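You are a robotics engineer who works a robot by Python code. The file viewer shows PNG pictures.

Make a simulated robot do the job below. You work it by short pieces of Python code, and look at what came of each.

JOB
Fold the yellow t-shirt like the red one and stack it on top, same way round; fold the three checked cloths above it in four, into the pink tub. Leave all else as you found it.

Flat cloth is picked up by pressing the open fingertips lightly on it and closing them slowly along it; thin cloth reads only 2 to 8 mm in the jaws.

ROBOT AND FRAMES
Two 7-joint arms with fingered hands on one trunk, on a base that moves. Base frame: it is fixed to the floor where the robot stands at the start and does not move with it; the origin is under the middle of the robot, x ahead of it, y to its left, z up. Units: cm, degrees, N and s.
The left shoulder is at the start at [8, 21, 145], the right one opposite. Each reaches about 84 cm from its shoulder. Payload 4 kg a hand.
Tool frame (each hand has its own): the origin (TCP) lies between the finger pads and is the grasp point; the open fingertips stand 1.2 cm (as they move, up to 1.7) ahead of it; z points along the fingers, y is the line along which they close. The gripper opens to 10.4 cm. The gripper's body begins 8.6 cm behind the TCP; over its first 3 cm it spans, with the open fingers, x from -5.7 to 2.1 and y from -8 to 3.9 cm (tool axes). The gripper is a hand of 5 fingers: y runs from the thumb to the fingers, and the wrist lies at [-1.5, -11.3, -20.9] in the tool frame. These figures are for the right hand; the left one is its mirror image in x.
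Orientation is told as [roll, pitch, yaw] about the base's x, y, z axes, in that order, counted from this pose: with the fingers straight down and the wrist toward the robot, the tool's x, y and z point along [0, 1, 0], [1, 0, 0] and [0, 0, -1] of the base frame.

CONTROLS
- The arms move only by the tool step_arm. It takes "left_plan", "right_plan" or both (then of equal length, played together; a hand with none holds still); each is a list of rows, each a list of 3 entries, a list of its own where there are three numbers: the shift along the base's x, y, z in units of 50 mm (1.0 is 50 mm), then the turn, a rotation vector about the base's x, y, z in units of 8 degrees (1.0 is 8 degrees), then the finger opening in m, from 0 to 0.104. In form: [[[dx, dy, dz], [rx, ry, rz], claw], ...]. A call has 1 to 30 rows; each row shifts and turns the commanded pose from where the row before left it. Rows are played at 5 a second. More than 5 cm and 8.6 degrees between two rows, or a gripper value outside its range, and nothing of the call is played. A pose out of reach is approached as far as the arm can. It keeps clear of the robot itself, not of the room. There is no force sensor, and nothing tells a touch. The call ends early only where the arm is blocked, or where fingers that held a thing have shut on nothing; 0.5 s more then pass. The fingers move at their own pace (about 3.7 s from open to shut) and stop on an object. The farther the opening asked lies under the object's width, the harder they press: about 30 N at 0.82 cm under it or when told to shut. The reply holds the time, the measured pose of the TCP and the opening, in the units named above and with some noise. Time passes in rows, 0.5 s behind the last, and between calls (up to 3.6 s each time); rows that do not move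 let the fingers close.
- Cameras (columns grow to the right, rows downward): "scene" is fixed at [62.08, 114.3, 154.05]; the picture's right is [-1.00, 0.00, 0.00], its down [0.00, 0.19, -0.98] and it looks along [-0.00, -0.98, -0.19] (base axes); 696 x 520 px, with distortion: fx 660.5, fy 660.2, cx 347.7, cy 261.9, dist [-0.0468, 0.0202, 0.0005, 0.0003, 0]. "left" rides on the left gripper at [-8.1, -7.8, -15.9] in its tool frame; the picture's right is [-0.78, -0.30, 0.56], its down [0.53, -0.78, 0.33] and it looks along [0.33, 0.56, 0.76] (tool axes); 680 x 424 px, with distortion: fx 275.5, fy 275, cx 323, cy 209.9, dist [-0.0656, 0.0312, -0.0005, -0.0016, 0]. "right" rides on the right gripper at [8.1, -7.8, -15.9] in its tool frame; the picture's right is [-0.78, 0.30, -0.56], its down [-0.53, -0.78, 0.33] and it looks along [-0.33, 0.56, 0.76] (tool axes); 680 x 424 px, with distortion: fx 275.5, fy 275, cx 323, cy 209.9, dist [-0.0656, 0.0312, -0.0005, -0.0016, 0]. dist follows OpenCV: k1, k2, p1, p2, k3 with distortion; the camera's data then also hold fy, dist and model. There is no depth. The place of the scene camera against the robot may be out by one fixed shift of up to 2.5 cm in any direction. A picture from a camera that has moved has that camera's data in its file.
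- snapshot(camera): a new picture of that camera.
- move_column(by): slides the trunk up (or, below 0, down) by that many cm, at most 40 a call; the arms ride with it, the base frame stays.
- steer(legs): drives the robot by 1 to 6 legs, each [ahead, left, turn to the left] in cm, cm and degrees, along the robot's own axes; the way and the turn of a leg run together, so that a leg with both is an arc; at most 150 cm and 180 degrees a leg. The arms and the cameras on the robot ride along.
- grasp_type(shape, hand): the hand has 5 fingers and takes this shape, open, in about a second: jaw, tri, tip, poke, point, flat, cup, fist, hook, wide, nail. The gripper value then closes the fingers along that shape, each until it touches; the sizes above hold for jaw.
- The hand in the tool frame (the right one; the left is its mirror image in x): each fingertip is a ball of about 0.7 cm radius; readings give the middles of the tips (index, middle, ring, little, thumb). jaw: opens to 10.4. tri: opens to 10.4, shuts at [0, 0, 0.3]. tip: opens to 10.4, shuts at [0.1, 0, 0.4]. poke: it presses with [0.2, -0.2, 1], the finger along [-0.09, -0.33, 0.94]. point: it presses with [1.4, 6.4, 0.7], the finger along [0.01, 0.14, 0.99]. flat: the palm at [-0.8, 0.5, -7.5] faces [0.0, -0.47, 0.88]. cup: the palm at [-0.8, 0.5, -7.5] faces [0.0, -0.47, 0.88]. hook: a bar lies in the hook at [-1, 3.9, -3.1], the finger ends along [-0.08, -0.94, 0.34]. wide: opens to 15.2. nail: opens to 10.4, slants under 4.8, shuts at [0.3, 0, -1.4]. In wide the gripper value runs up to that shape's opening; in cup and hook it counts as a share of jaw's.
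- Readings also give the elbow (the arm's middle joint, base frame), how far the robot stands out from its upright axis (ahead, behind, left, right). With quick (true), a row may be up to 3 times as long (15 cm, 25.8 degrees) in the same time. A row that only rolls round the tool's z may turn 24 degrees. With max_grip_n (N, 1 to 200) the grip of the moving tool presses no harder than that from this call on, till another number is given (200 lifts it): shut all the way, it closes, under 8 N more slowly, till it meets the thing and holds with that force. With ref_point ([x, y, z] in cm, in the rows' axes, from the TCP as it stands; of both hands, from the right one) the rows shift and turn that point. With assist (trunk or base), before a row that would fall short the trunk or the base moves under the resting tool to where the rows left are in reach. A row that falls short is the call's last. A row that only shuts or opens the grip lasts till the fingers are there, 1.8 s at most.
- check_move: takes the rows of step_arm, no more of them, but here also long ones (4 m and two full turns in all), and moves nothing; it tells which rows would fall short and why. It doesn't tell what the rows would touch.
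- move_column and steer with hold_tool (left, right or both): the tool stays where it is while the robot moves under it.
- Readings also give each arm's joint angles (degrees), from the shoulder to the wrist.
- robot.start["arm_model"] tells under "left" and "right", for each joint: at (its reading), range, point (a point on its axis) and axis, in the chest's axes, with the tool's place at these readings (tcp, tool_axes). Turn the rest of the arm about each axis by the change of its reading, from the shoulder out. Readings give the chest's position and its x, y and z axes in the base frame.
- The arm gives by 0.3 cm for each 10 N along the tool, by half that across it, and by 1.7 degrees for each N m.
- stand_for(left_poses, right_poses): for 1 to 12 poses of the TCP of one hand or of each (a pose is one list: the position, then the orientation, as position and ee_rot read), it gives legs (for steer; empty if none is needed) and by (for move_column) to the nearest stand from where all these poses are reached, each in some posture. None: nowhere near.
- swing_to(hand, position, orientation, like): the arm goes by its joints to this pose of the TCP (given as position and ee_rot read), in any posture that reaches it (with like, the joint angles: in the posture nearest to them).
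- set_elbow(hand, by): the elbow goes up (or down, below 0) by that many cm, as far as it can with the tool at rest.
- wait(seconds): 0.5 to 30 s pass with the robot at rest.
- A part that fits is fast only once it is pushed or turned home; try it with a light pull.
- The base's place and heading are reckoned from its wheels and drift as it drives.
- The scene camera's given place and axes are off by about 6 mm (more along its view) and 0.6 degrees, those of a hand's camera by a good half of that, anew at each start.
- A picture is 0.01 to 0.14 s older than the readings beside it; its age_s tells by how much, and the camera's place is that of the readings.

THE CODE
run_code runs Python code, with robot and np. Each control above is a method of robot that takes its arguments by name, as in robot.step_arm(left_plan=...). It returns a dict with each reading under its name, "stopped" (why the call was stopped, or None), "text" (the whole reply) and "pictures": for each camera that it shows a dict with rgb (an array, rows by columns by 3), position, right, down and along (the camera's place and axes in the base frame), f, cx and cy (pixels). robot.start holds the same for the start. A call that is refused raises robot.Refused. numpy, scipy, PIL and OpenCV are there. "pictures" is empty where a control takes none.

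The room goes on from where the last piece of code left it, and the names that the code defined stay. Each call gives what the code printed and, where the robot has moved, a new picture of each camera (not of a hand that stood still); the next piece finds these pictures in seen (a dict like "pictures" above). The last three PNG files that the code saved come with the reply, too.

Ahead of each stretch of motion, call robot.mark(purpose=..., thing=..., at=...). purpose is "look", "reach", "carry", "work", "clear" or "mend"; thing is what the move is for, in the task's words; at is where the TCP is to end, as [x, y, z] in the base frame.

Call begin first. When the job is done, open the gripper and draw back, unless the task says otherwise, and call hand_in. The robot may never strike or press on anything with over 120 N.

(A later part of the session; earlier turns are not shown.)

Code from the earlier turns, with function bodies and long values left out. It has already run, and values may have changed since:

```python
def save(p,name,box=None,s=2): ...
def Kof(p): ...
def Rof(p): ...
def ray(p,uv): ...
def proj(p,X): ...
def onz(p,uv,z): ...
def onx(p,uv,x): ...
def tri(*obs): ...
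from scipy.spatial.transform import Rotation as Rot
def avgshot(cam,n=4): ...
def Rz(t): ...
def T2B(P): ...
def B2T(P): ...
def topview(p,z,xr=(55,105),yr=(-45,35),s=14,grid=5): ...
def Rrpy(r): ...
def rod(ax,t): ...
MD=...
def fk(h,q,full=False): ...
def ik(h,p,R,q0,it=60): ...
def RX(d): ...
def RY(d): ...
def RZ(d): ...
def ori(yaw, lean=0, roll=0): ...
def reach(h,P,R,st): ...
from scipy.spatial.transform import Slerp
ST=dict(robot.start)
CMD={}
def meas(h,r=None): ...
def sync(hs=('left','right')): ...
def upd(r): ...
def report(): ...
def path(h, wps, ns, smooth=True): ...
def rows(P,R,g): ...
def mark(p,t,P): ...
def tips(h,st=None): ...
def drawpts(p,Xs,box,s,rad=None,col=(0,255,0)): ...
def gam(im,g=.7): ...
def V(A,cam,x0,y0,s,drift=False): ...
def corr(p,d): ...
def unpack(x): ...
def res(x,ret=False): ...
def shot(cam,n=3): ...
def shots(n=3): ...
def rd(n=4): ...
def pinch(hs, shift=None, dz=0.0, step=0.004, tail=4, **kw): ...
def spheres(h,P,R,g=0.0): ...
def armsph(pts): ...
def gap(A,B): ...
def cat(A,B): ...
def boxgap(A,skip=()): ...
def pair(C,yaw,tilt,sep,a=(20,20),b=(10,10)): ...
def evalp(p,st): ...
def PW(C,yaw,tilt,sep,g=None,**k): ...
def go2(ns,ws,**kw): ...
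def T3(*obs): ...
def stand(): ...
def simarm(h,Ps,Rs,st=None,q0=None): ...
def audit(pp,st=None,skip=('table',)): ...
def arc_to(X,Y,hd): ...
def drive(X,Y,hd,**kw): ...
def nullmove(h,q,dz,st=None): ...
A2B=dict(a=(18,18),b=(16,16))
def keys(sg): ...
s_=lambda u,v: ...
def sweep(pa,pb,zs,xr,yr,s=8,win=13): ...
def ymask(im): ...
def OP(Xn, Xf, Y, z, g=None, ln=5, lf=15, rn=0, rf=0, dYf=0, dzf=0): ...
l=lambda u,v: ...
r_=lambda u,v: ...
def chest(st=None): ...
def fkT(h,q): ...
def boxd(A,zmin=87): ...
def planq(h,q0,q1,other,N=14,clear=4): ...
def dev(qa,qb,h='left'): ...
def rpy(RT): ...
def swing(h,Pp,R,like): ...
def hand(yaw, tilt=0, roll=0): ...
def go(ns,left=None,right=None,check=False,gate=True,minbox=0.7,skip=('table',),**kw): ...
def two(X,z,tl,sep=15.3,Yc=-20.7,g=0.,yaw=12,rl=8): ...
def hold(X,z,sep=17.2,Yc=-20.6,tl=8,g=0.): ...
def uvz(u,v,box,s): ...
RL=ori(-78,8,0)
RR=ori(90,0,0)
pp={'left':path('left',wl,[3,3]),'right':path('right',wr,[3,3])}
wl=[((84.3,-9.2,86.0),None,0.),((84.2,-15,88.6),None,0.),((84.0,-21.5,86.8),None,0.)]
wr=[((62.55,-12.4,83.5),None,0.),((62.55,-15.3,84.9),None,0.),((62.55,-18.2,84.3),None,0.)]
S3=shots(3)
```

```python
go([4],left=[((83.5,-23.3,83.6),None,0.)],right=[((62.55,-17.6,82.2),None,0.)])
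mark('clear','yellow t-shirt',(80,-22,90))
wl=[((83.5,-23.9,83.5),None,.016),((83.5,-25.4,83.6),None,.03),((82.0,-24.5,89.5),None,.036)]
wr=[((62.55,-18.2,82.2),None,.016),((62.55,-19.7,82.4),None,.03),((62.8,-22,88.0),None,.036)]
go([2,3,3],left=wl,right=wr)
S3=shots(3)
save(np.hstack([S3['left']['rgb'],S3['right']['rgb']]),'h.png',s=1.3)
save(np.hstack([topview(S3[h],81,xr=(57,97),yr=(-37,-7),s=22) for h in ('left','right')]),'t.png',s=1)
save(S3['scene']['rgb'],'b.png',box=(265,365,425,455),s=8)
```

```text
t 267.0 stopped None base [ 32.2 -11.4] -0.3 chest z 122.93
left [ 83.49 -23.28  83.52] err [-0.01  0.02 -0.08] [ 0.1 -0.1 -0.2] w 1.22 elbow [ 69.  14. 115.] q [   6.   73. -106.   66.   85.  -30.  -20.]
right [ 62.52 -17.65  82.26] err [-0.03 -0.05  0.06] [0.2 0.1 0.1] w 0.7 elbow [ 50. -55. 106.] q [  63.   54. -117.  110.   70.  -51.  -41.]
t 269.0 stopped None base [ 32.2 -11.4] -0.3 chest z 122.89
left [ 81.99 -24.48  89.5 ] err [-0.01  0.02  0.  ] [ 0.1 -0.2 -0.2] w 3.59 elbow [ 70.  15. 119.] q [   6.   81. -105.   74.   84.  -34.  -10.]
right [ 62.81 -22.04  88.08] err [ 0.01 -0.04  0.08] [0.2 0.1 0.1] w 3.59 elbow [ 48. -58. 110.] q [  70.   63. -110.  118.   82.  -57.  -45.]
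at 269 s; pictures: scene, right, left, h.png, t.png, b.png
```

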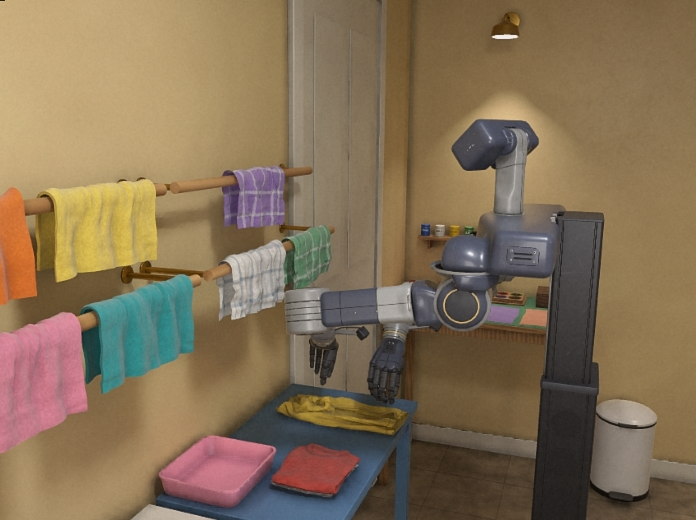

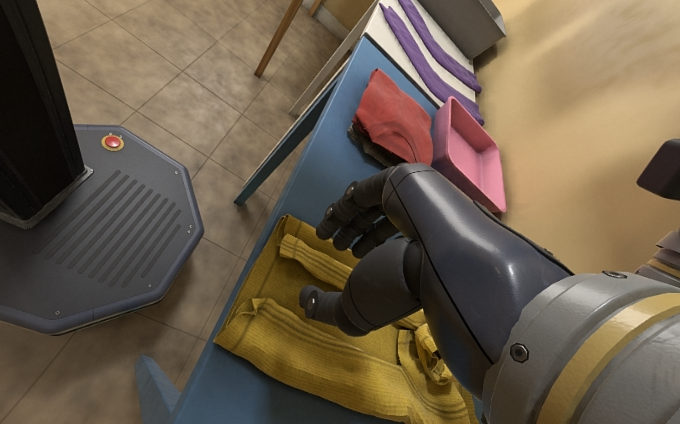

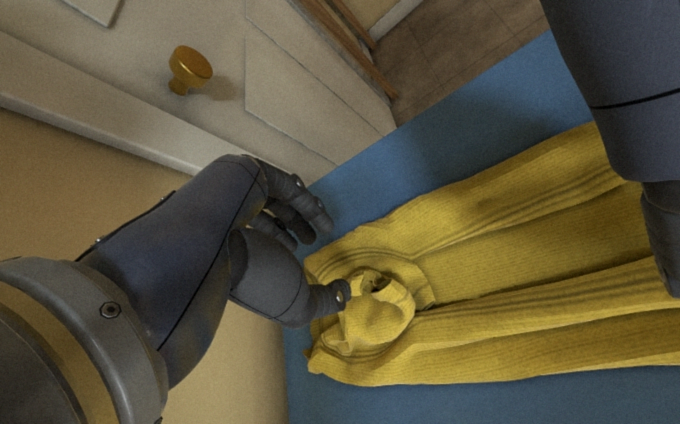

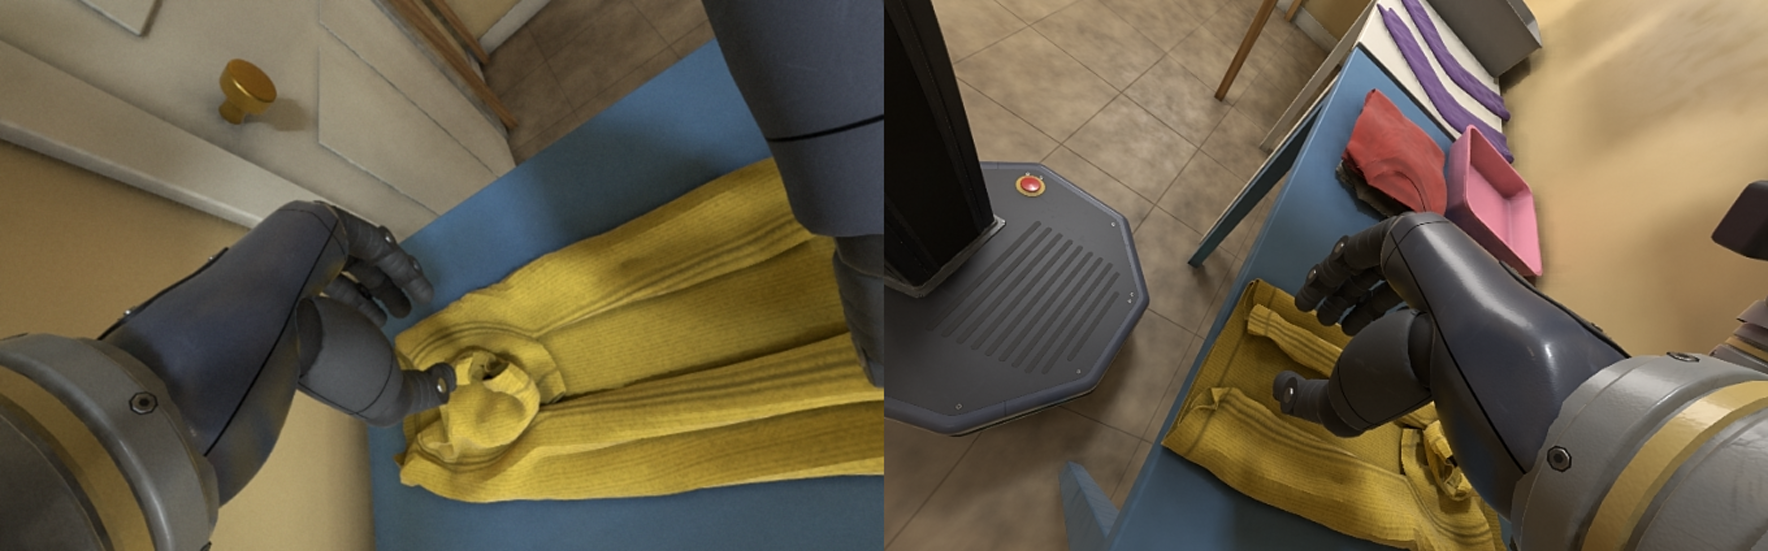

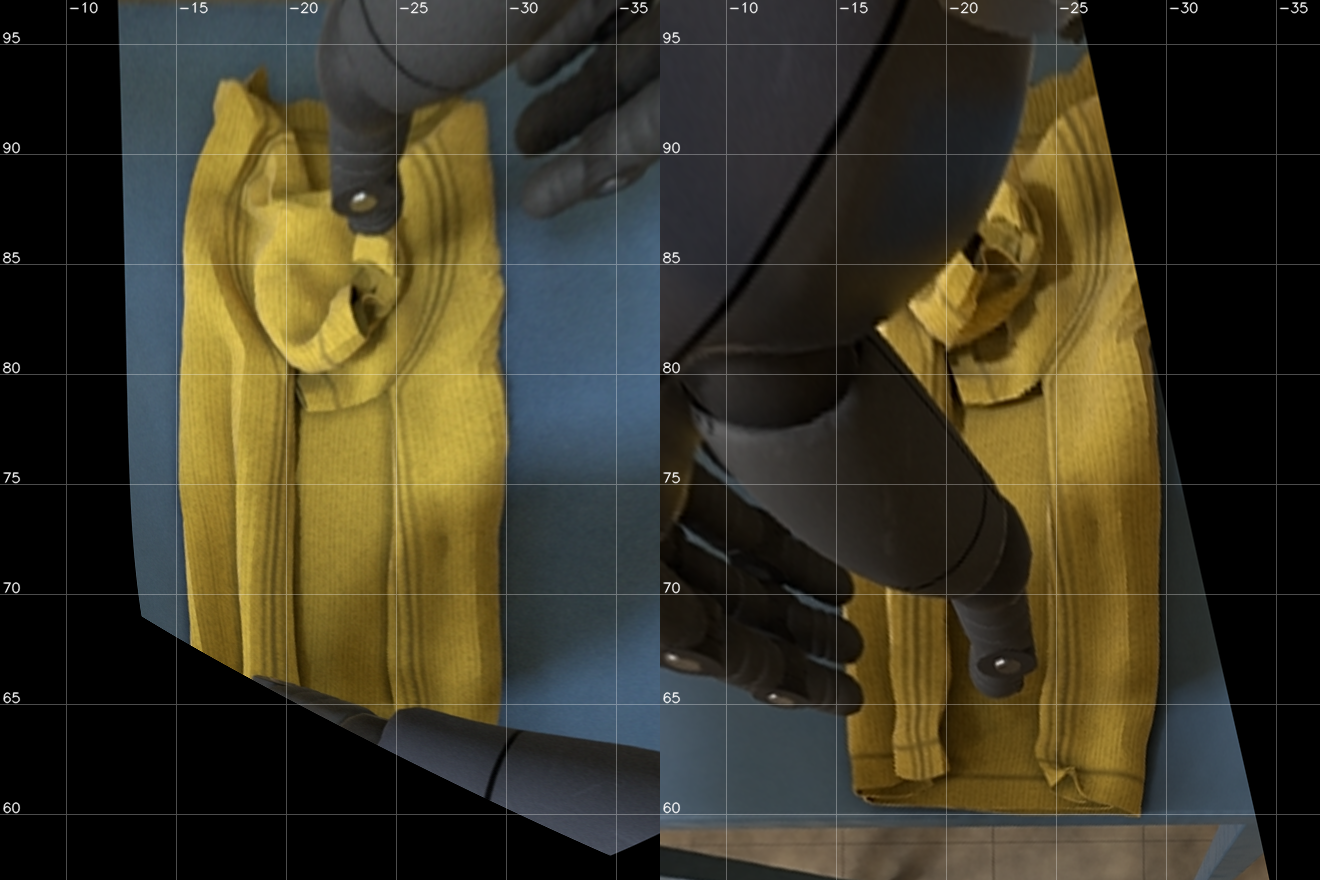

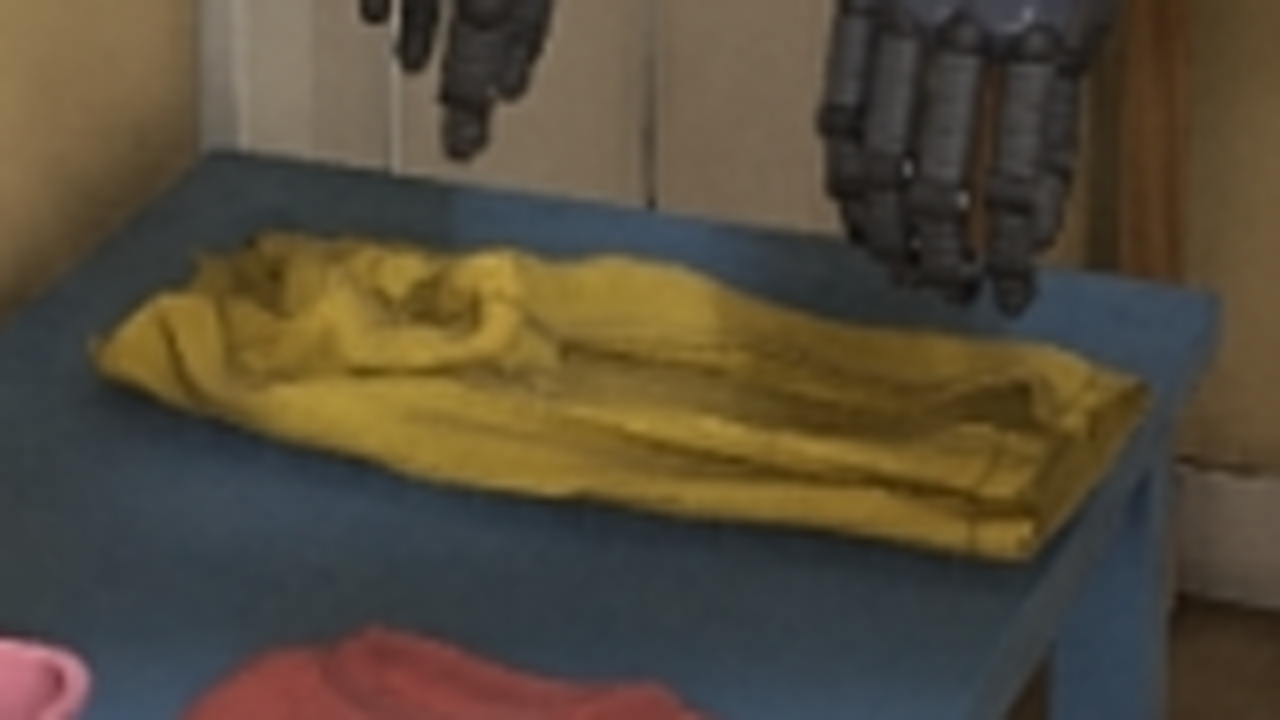

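```python
save(S3['left']['rgb'],'a.png',box=(295,225,455,395),s=6)
save(S3['scene']['rgb'],'b.png',box=(275,385,355,430),s=14)
save(S3['right']['rgb'],'c.png',box=(380,300,490,424),s=7)
for z in (81,82,83,84): print(z,proj(S3['scene'],T2B([83,-23.5,z])),proj(S3['left'],T2B([83,-23.5,z])),proj(S3['right'],T2B([83,-23.5,z])))
```

```text
81 [[321.6806431  407.57741421]] [[378.73666919 284.17176613]] [[421.04728948 366.92044939]]
82 [[321.68462546 404.07497346]] [[372.96435405 283.30219378]] [[428.34937429 367.72855287]]
83 [[321.68869063 400.56374034]] [[366.84723773 282.37700781]] [[436.01259295 368.57442075]]
84 [[321.69283947 397.04370498]] [[360.35454683 281.39078086]] [[444.06526906 369.46231156]]
at 269 s; pictures: a.png, b.png, c.png
```

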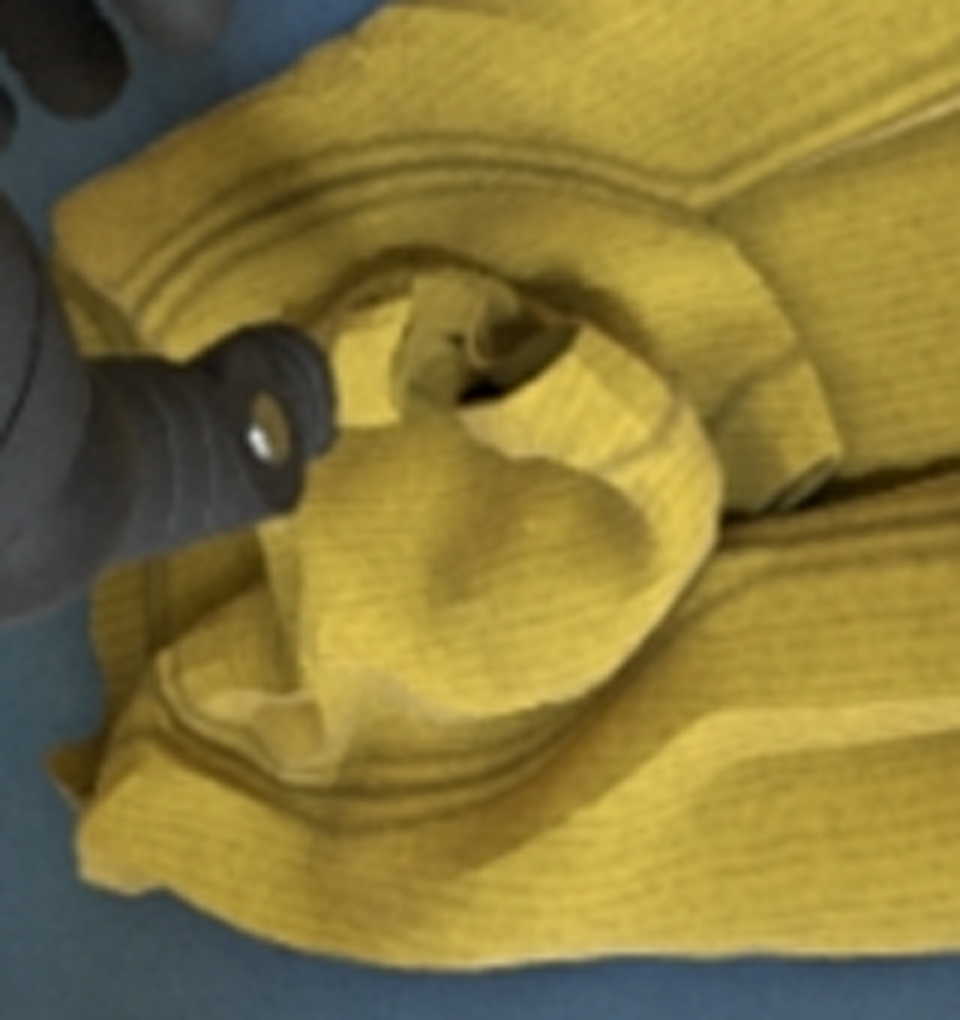

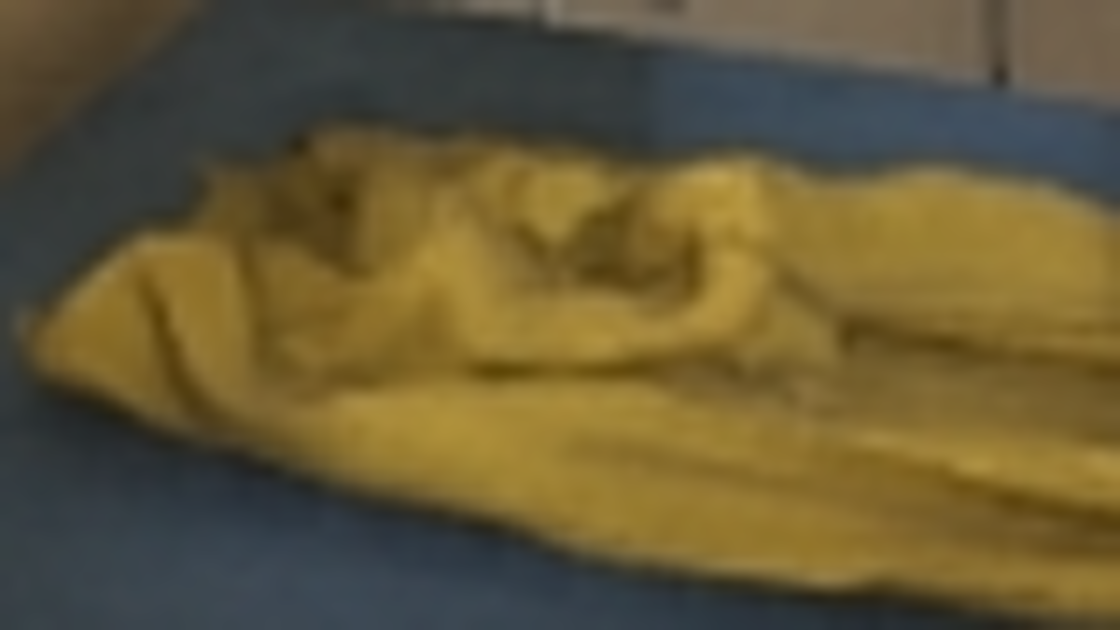

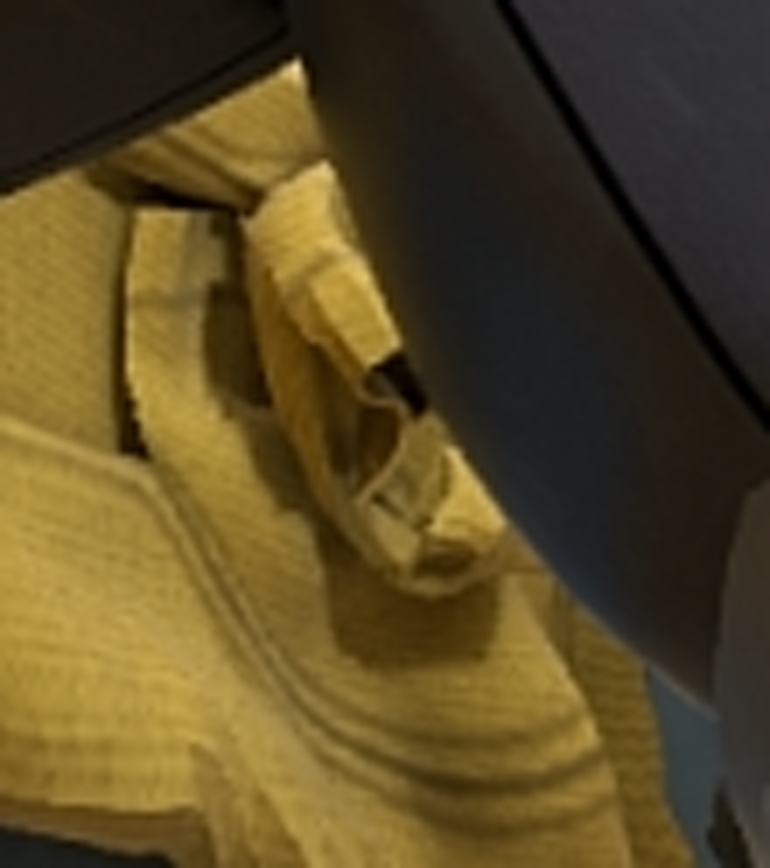

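```python
print(stand())
for st in [stand(),(30,-20,123,0),(28,-22,123,0),(30,-22,126,0),(30,-22,120,0),(26,-22,120,0)]:
    print(st)
    for nm,C,tl in [('hem',(62,-22.3,81.8),5),('top',(76,-22.3,96),15),('far',(91,-22.5,82),0),('far-5',(91,-22.5,82),-6)]:
        print('  ',nm,evalp(pair(C,0,tl,9.6,**A2B),st))
```

```text
(np.float64(32.21690517127388), np.float64(-11.356021362481957), 122.89, np.float64(-0.3000000000000007))
(np.float64(32.21690517127388), np.float64(-11.356021362481957), 122.89, np.float64(-0.3000000000000007))
   hem (16, 26, np.float64(3.1), (np.float64(23.8), 'tub'))
   top (32, 19, np.float64(3.1), (np.float64(12.7), 'green'))
   far (61, 59, np.float64(3.1), (np.float64(2.8), 'wall'))
   far-5 (57, 63, np.float64(3.1), (np.float64(2.3), 'wall'))
(30, -20, 123, 0)
   hem (29, 27, np.float64(3.1), (np.float64(24.1), 'tub'))
   top (28, 26, np.float64(3.1), (np.float64(12.7), 'green'))
   far (62, 64, np.float64(3.1), (np.float64(2.8), 'wall'))
   far-5 (57, 59, np.float64(3.1), (np.float64(2.3), 'wall'))
(28, -22, 123, 0)
   hem (30, 30, np.float64(3.1), (np.float64(24.1), 'tub'))
   top (31, 31, np.float64(3.1), (np.float64(12.7), 'green'))
   far (57, 57, np.float64(3.1), (np.float64(2.8), 'wall'))
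   far-5 (52, 52, np.float64(3.1), (np.float64(2.3), 'wall'))
(30, -22, 126, 0)
   hem (33, 33, np.float64(3.1), (np.float64(24.1), 'tub'))
   top (30, 30, np.float64(3.1), (np.float64(12.7), 'green'))
   far (58, 58, np.float64(3.1), (np.float64(2.8), 'wall'))
   far-5 (53, 54, np.float64(3.1), (np.float64(2.3), 'wall'))
(30, -22, 120, 0)
   hem (23, 22, np.float64(3.1), (np.float64(24.1), 'tub'))
   top (25, 24, np.float64(3.1), (np.float64(12.7), 'green'))
   far (67, 67, np.float64(3.1), (np.float64(2.8), 'wall'))
   far-5 (62, 63, np.float64(3.1), (np.float64(2.3), 'wall'))
(26, -22, 120, 0)
   hem (27, 27, np.float64(3.1), (np.float64(24.1), 'tub'))
   top (33, 32, np.float64(3.1), (np.float64(12.7), 'green'))
   far (55, 55, np.float64(3.1), (np.float64(2.8), 'wall'))
   far-5 (49, 50, np.float64(3.1), (np.float64(2.3), 'wall'))
at 269 s; pictures: none, as the robot has not moved
```

```python
HP=pair((62.2,-22.3,85.5),0,6,9.6,**A2B)
RL=ori(-98,3,0)
wl=[((82.2,-20.6,87.0),RL,.015),((82.0,-20.4,84.2),RL,.015),((81.5,-22.8,83.6),RL,.015),((81.0,-25.3,83.1),RL,.015),((80.0,-25.0,89),ori(-88,5),.03)]
sl=Slerp([0,1],Rot.from_matrix([CMD['right'][1],HP['right'][1]]))
ns=[4,3,3,3,3];fr=np.cumsum(ns)/sum(ns)
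wr=[(CMD['right'][0]*(1-f)+HP['right'][0]*f,sl(f).as_matrix(),.036+.008*f) for f in fr]
pp={'left':path('left',wl,ns),'right':path('right',wr,ns)};audit(pp)
print(robot.check_move(**{h+'_plan':rows(*pp[h]) for h in pp})['text'][:300])
```

```text
left ik err 0.00 margin 43 box (np.float64(2.8), 'green') arm-table (np.float64(3.4), 'white') q [  6.  69. -88.  69.  83. -49. -31.]
right ik err 0.48 margin 0 box (np.float64(16.1), 'green') arm-table (np.float64(18.9), 'green') q [ 107.   65. -147.  128.    6.  -23.   50.]
arms gap 4.2
every row is in reach
left fingertips at the last pose, as now bent (base frame): [[65.3, -53.0, 88.5], [66.9, -53.5, 88.7], [68.5, -54.1, 89.2], [69.7, -54.7, 90.6], [67.4, -48.4, 88.7]]
right fingertips at the last pose, as now bent (base frame): [[51.8, -46.2, 85.7], [51.8, -47.9, 85.3], [51.8, -
at 269 s; pictures: scene
```

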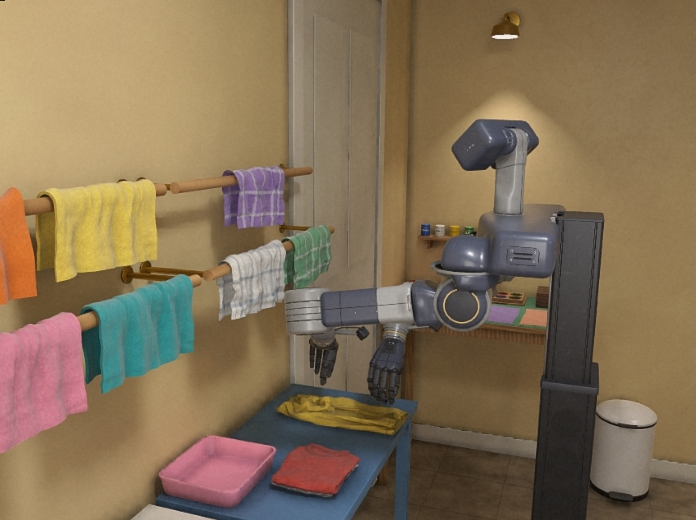

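```python
print(MD['right']['rng'].T,MD['left']['rng'].T)
for st in [stand(),(28,-20,125,0)]:
  for h in HP:
    sc,q,pts=reach(h,*HP[h],st);print(st,h,sc,q.round(),pts.round(0))
print(robot.check_move(**{h+'_plan':rows(*pp[h]) for h in pp})['text'])
```

```text
[[-107.  -66. -147.    2. -164. -115. -172.]
 [ 107.  124.  147.  147.  164.  115.  172.]] [[-107.  -66. -147.    2. -164. -115. -172.]
 [ 107.  124.  147.  147.  164.  115.  172.]]
(np.float64(32.21690517127388), np.float64(-11.356021362481957), 122.89, np.float64(-0.3000000000000007)) left 20.51722266910015 [  38.   37. -126.  118.  -16.  -73.   89.] [[ 40.  10. 130.]
 [ 40.  10. 123.]
 [ 45.  13. 116.]
 [ 55.  23. 100.]
 [ 52.  13. 102.]
 [ 50.  -7. 103.]
 [ 54. -10.  98.]]
(np.float64(32.21690517127388), np.float64(-11.356021362481957), 122.89, np.float64(-0.3000000000000007)) right 19.183158265563463 [ 26. -35.   1. 128.  44. -69. -48.] [[ 40. -32. 130.]
 [ 40. -32. 123.]
 [ 35. -30. 116.]
 [ 23. -24.  99.]
 [ 32. -28. 102.]
 [ 50. -38. 103.]
 [ 54. -35.  98.]]
(28, -20, 125, 0) left 28.410497213784254 [ 11. -28. -27. 119.   8. -48. -10.] [[ 36.   1. 132.]
 [ 36.   1. 125.]
 [ 32.   0. 117.]
 [ 21.  -1.  99.]
 [ 30.  -3. 102.]
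 [ 50.  -7. 103.]
 [ 54. -10.  98.]]
(28, -20, 125, 0) right 26.46057556926445 [ 17. -30. -19. 121.  22. -52. -25.] [[ 36. -41. 132.]
 [ 36. -41. 125.]
 [ 32. -40. 117.]
 [ 20. -37. 100.]
 [ 30. -37. 102.]
 [ 50. -38. 103.]
 [ 54. -35.  98.]]
every row is in reach
left fingertips at the last pose, as now bent (base frame): [[65.3, -53.0, 88.5], [66.9, -53.5, 88.7], [68.5, -54.1, 89.2], [69.7, -54.7, 90.6], [67.4, -48.4, 88.7]]
right fingertips at the last pose, as now bent (base frame): [[51.8, -46.2, 85.7], [51.8, -47.9, 85.3], [51.8, -49.6, 85.2], [51.7, -51.4, 86.1], [46.8, -46.7, 84.7]]
at 269 s; pictures: scene
```

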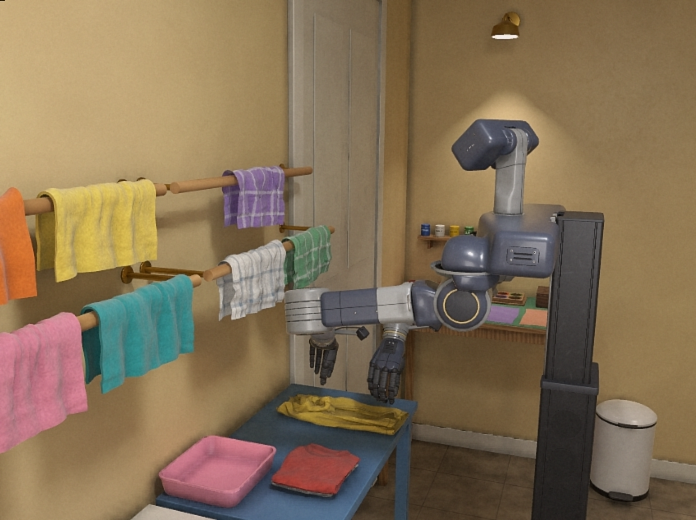

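```python
def simpath(h,P0,R0_,wps,ns,st,q0):
    sv=CMD[h];CMD[h]=(np.array(P0,float),R0_)
    try: p=path(h,wps,ns)
    finally: CMD[h]=sv
    return simarm(h,p[0],p[1],st,q0)
qL=[6,75,-100,72,84,-38,-22];qR=ST['right_joint angles']
for st in [(28,-20,123,0),(26,-21,123,0),(24,-21,123,0),(26,-21,127,0)]:
    s0=stand();d=np.array([st[0]-s0[0],st[1]-s0[1],st[2]-s0[2]])
    seq=[pair((62.2,-22.3,85.5),0,6,9.6,**A2B),pair((62.2,-22.3,81.6),0,6,9.6,**A2B),pair((68,-22.3,92),0,8,9.6,**A2B),pair((78,-22.3,95),0,8,9.6,**A2B),pair((91,-22.3,84),0,0,9.6,**A2B)]
    for h,P0,R0_,q0 in [('left',np.array([80,-25,89.])+d,ori(-88,5),qL),('right',CMD['right'][0]+d,CMD['right'][1],qR)]:
        S=simpath(h,P0,R0_,[(s[h][0],s[h][1],0) for s in seq],[14,3,5,5,6],st,q0)
        print(st,h,'err %.2f'%max(s[1] for s in S),[int(S[i][2]) for i in (7,14,17,22,27,33)],S[14][0].round(),S[-1][0].round(),min(boxgap(s[3],('table',)) for s in S))
```

```text
(28, -20, 123, 0) left err 0.00 [34, 10, 7, 23, 39, 57] [  76.   40. -136.  122.   -8.  -53.   65.] [ 24.  61. -90.  61.  58. -33.  31.] (np.float64(2.8), 'wall')
(28, -20, 123, 0) right err 0.00 [23, 6, 3, 21, 37, 47] [  91.   45. -140.  124.   -1.  -44.   55.] [  30.   67. -100.   63.   69.  -27.   27.] (np.float64(2.8), 'wall')
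(26, -21, 123, 0) left err 0.00 [36, 14, 11, 26, 42, 53] [  79.   39. -132.  120.   -1.  -50.   57.] [ 22.  61. -85.  55.  63. -33.  23.] (np.float64(2.8), 'wall')
(26, -21, 123, 0) right err 0.00 [27, 12, 9, 25, 41, 53] [  89.   40. -135.  121.    4.  -46.   49.] [ 25.  63. -90.  56.  69. -31.  19.] (np.float64(2.8), 'wall')
(24, -21, 123, 0) left err 0.00 [39, 20, 16, 29, 47, 45] [  77.   36. -127.  117.    3.  -50.   52.] [ 17.  60. -79.  48.  66. -34.  15.] (np.float64(2.8), 'wall')
(24, -21, 123, 0) right err 0.00 [30, 17, 14, 28, 46, 46] [  88.   36. -129.  118.    9.  -47.   42.] [ 21.  61. -81.  49.  70. -34.  11.] (np.float64(2.8), 'wall')
(26, -21, 127, 0) left err 0.00 [37, 9, 7, 30, 46, 46] [  82.   37. -137.  113.   -6.  -43.   60.] [ 19.  61. -93.  48.  71. -25.  20.] (np.float64(2.8), 'wall')
(26, -21, 127, 0) right err 0.00 [26, 7, 5, 28, 45, 47] [  91.   39. -140.  114.   -1.  -39.   52.] [ 22.  63. -97.  49.  78. -23.  16.] (np.float64(2.8), 'wall')
at 269 s; pictures: none, as the robot has not moved
```

```python
mark('work','yellow t-shirt sleeve',(81,-25.3,83.1))
wl=[((82.2,-20.6,87.0),RL,.015),((82.0,-20.4,84.2),RL,.015),((81.5,-22.8,83.6),RL,.015),((81.0,-25.3,83.1),RL,.015),((80.5,-24.0,89),ori(-88,5),.03)]
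go([4,3,3,3,3],left=wl)
S3=shots(3)
save(S3['left']['rgb'],'a.png',box=(275,205,475,415),s=4.5)
save(S3['scene']['rgb'],'b.png',box=(275,385,355,430),s=14)
save(topview(S3['left'],81,xr=(62,97),yr=(-37,-7),s=24),'t.png',s=1)
```

```text
t 272.7 stopped None base [ 32.2 -11.4] -0.3 chest z 123.12
left [ 80.46 -23.91  88.93] err [-0.04  0.09 -0.07] [ 0.1 -0.3  0. ] w 3.07 elbow [ 69.  15. 117.] q [   7.   78. -102.   70.   96.  -40.  -32.]
right [ 62.81 -22.02  88.01] err [ 0.01 -0.02  0.01] [0.2 0.1 0.1] w 3.59 elbow [ 48. -58. 110.] q [  70.   63. -111.  117.   82.  -57.  -45.]
at 273 s; pictures: scene, left, a.png, b.png, t.png
```

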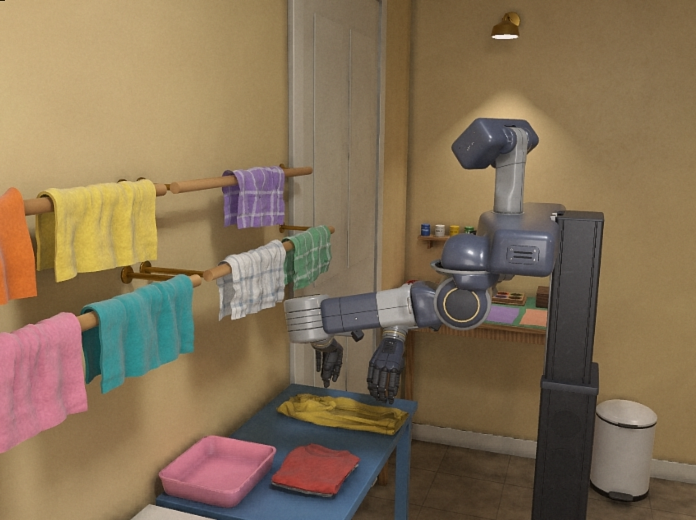

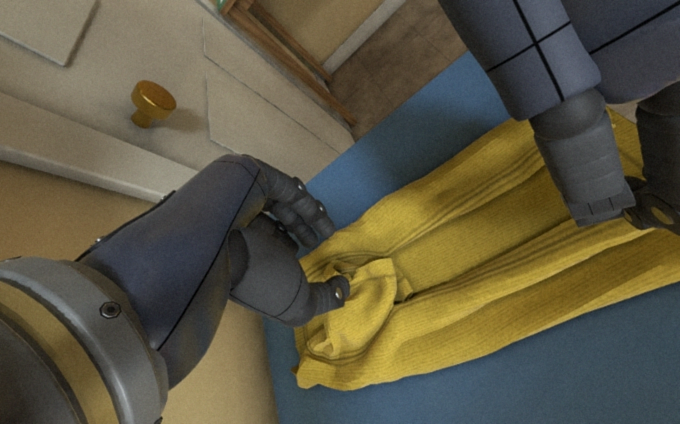

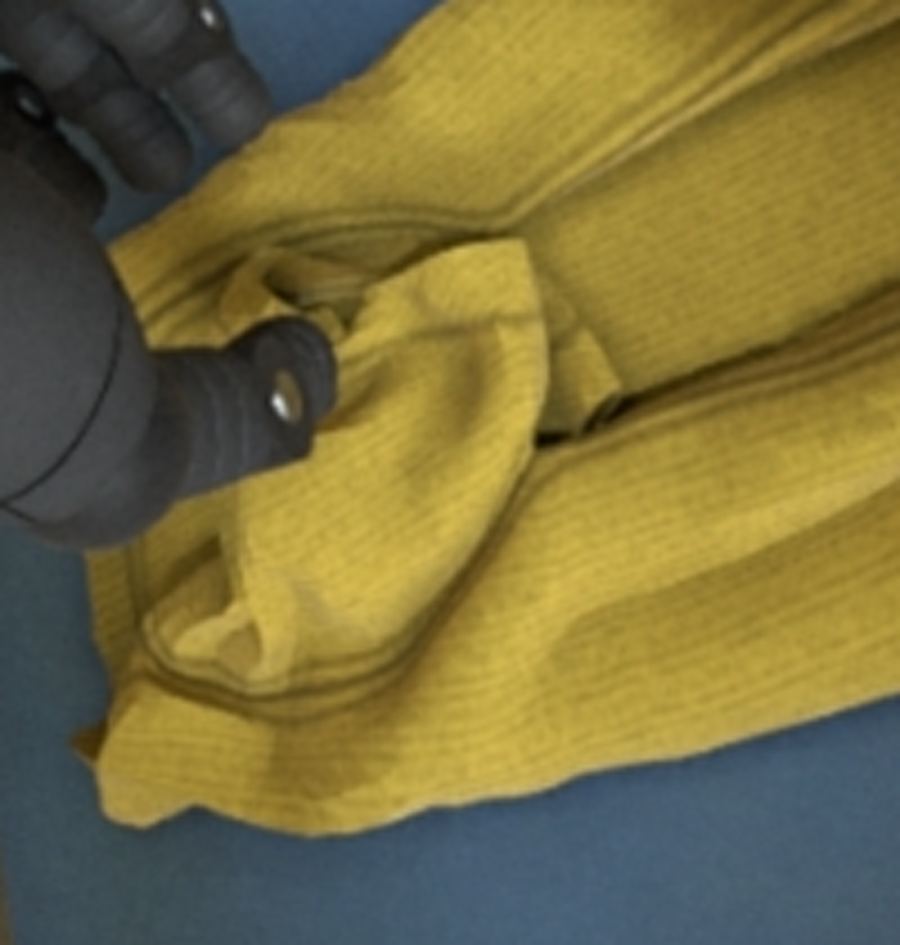

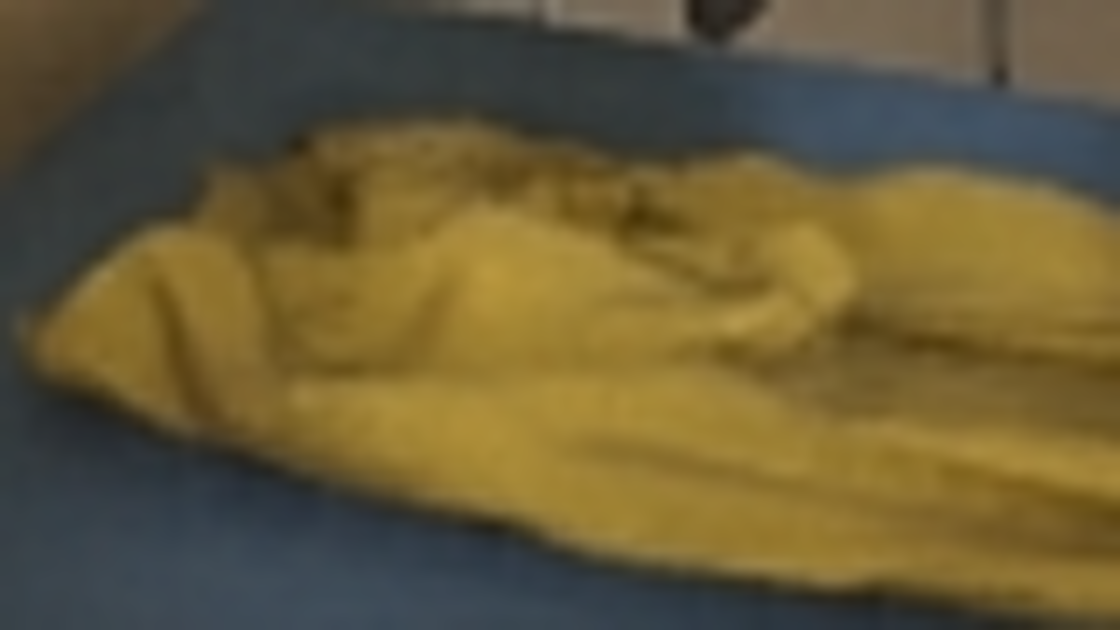

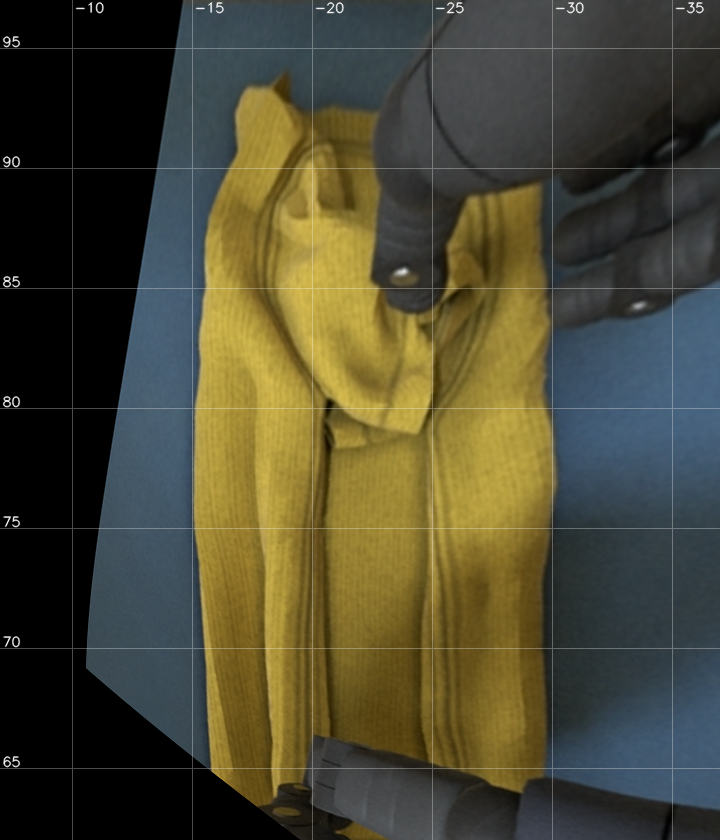

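```python
mark('reach','yellow t-shirt hem',(62.2,-22.3,81.6))
drive(25,-21,0)
HP=pair((62.2,-22.3,85.5),0,6,9.6,**A2B)
def mid(h,Rb,f): return Slerp([0,1],Rot.from_matrix([CMD[h][1],Rb]))(f).as_matrix()
wl=[((71,-21,89),mid('left',HP['left'][1],.5),.04),(HP['left'][0],HP['left'][1],.044)]
wr=[((59,-30,87.5),mid('right',HP['right'][1],.5),.04),(HP['right'][0],HP['right'][1],.044)]
pp={'left':path('left',wl,[6,7]),'right':path('right',wr,[6,7])};audit(pp)
print(robot.check_move(**{h+'_plan':rows(*pp[h]) for h in pp})['text'][:200])
```

```text
t 274.5 stopped None base [ 25.4 -21. ] -0.2 chest z 123.12
left [ 73.22 -33.46  88.9 ] err [0. 0. 0.] [0. 0. 0.] w 3.07 elbow [ 62.   5. 117.] q [   7.   78. -102.   70.   97.  -40.  -32.]
right [ 55.57 -31.65  88.  ] err [0. 0. 0.] [0. 0. 0.] w 3.59 elbow [ 40. -68. 110.] q [  70.   63. -111.  117.   82.  -57.  -45.]
left ik err 0.00 margin 16 box (np.float64(8.2), 'green') arm-table (np.float64(9.7), 'green') q [  79.   38. -131.  119.   -0.  -50.   56.]
right ik err 0.00 margin 14 box (np.float64(25.3), 'green') arm-table (np.float64(22.1), 'table') q [  88.   39. -133.  120.    6.  -46.   47.]
arms gap 3.1
every row is in reach
left fingertips at the last pose, as now bent (base frame): [[53.8, -39.6, 85.7], [54.9, -38.3, 85.3], [55.9, -36.9, 85.3], [57.0, -35.7, 86.1], [50.7, -36.4, 84.8]]
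right finger
at 274 s; pictures: scene, right, left
```

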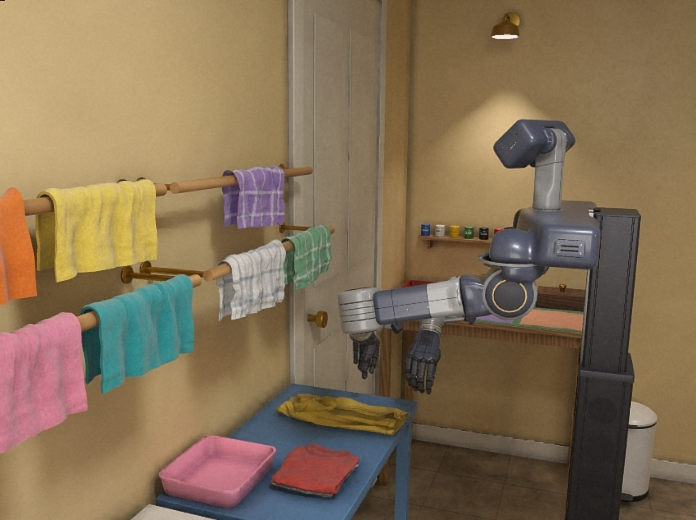

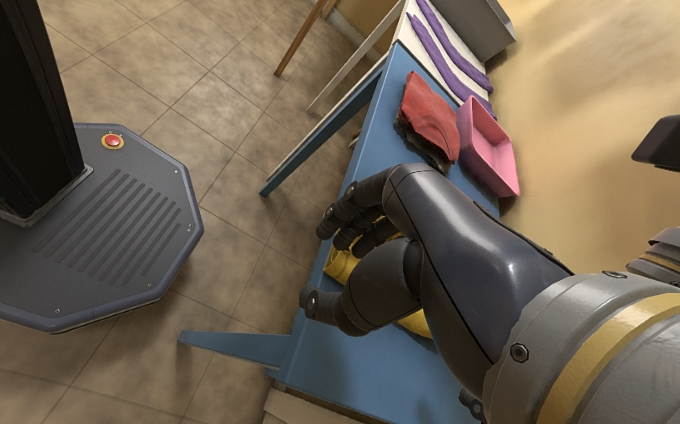

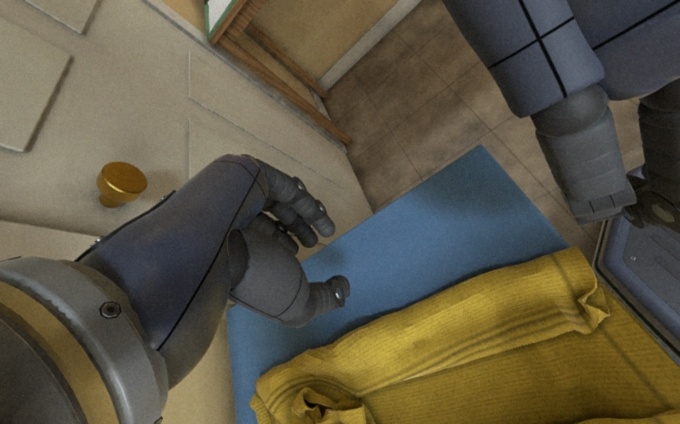

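```python
go([6,7],left=wl,right=wr)
S3=shots(3)
save(np.hstack([S3['left']['rgb'],S3['right']['rgb']]),'h.png',s=1.3)
save(np.hstack([topview(S3[h],80.6,xr=(55,97),yr=(-37,-7),s=22) for h in ('left','right')]),'t.png',s=1)
for h in ('left','right'): print(B2T(tips(h)).round(2))
```

```text
t 278.3 stopped None base [ 25.4 -21. ] -0.2 chest z 123.19
left [ 62.19 -17.53  85.5 ] err [-0.01 -0.03  0.  ] [0.1 0.2 0.1] w 4.29 elbow [ 37.  20. 101.] q [  76.   40. -129.  119.   -0.  -50.   58.]
right [ 62.14 -27.06  85.54] err [-0.06  0.04  0.04] [-0.   0.2  0.3] w 4.34 elbow [ 30. -60.  99.] q [  95.   34. -134.  120.    9.  -47.   38.]
[[ 64.7  -19.05  85.76]
 [ 65.41 -17.44  85.38]
 [ 65.84 -15.89  85.4 ]
 [ 66.43 -14.17  86.22]
 [ 59.43 -16.75  84.63]]
[[ 64.76 -25.53  85.81]
 [ 65.27 -27.17  85.46]
 [ 65.8  -28.73  85.33]
 [ 66.41 -30.37  86.25]
 [ 59.38 -27.74  84.69]]
at 278 s; pictures: scene, right, left, h.png, t.png
```

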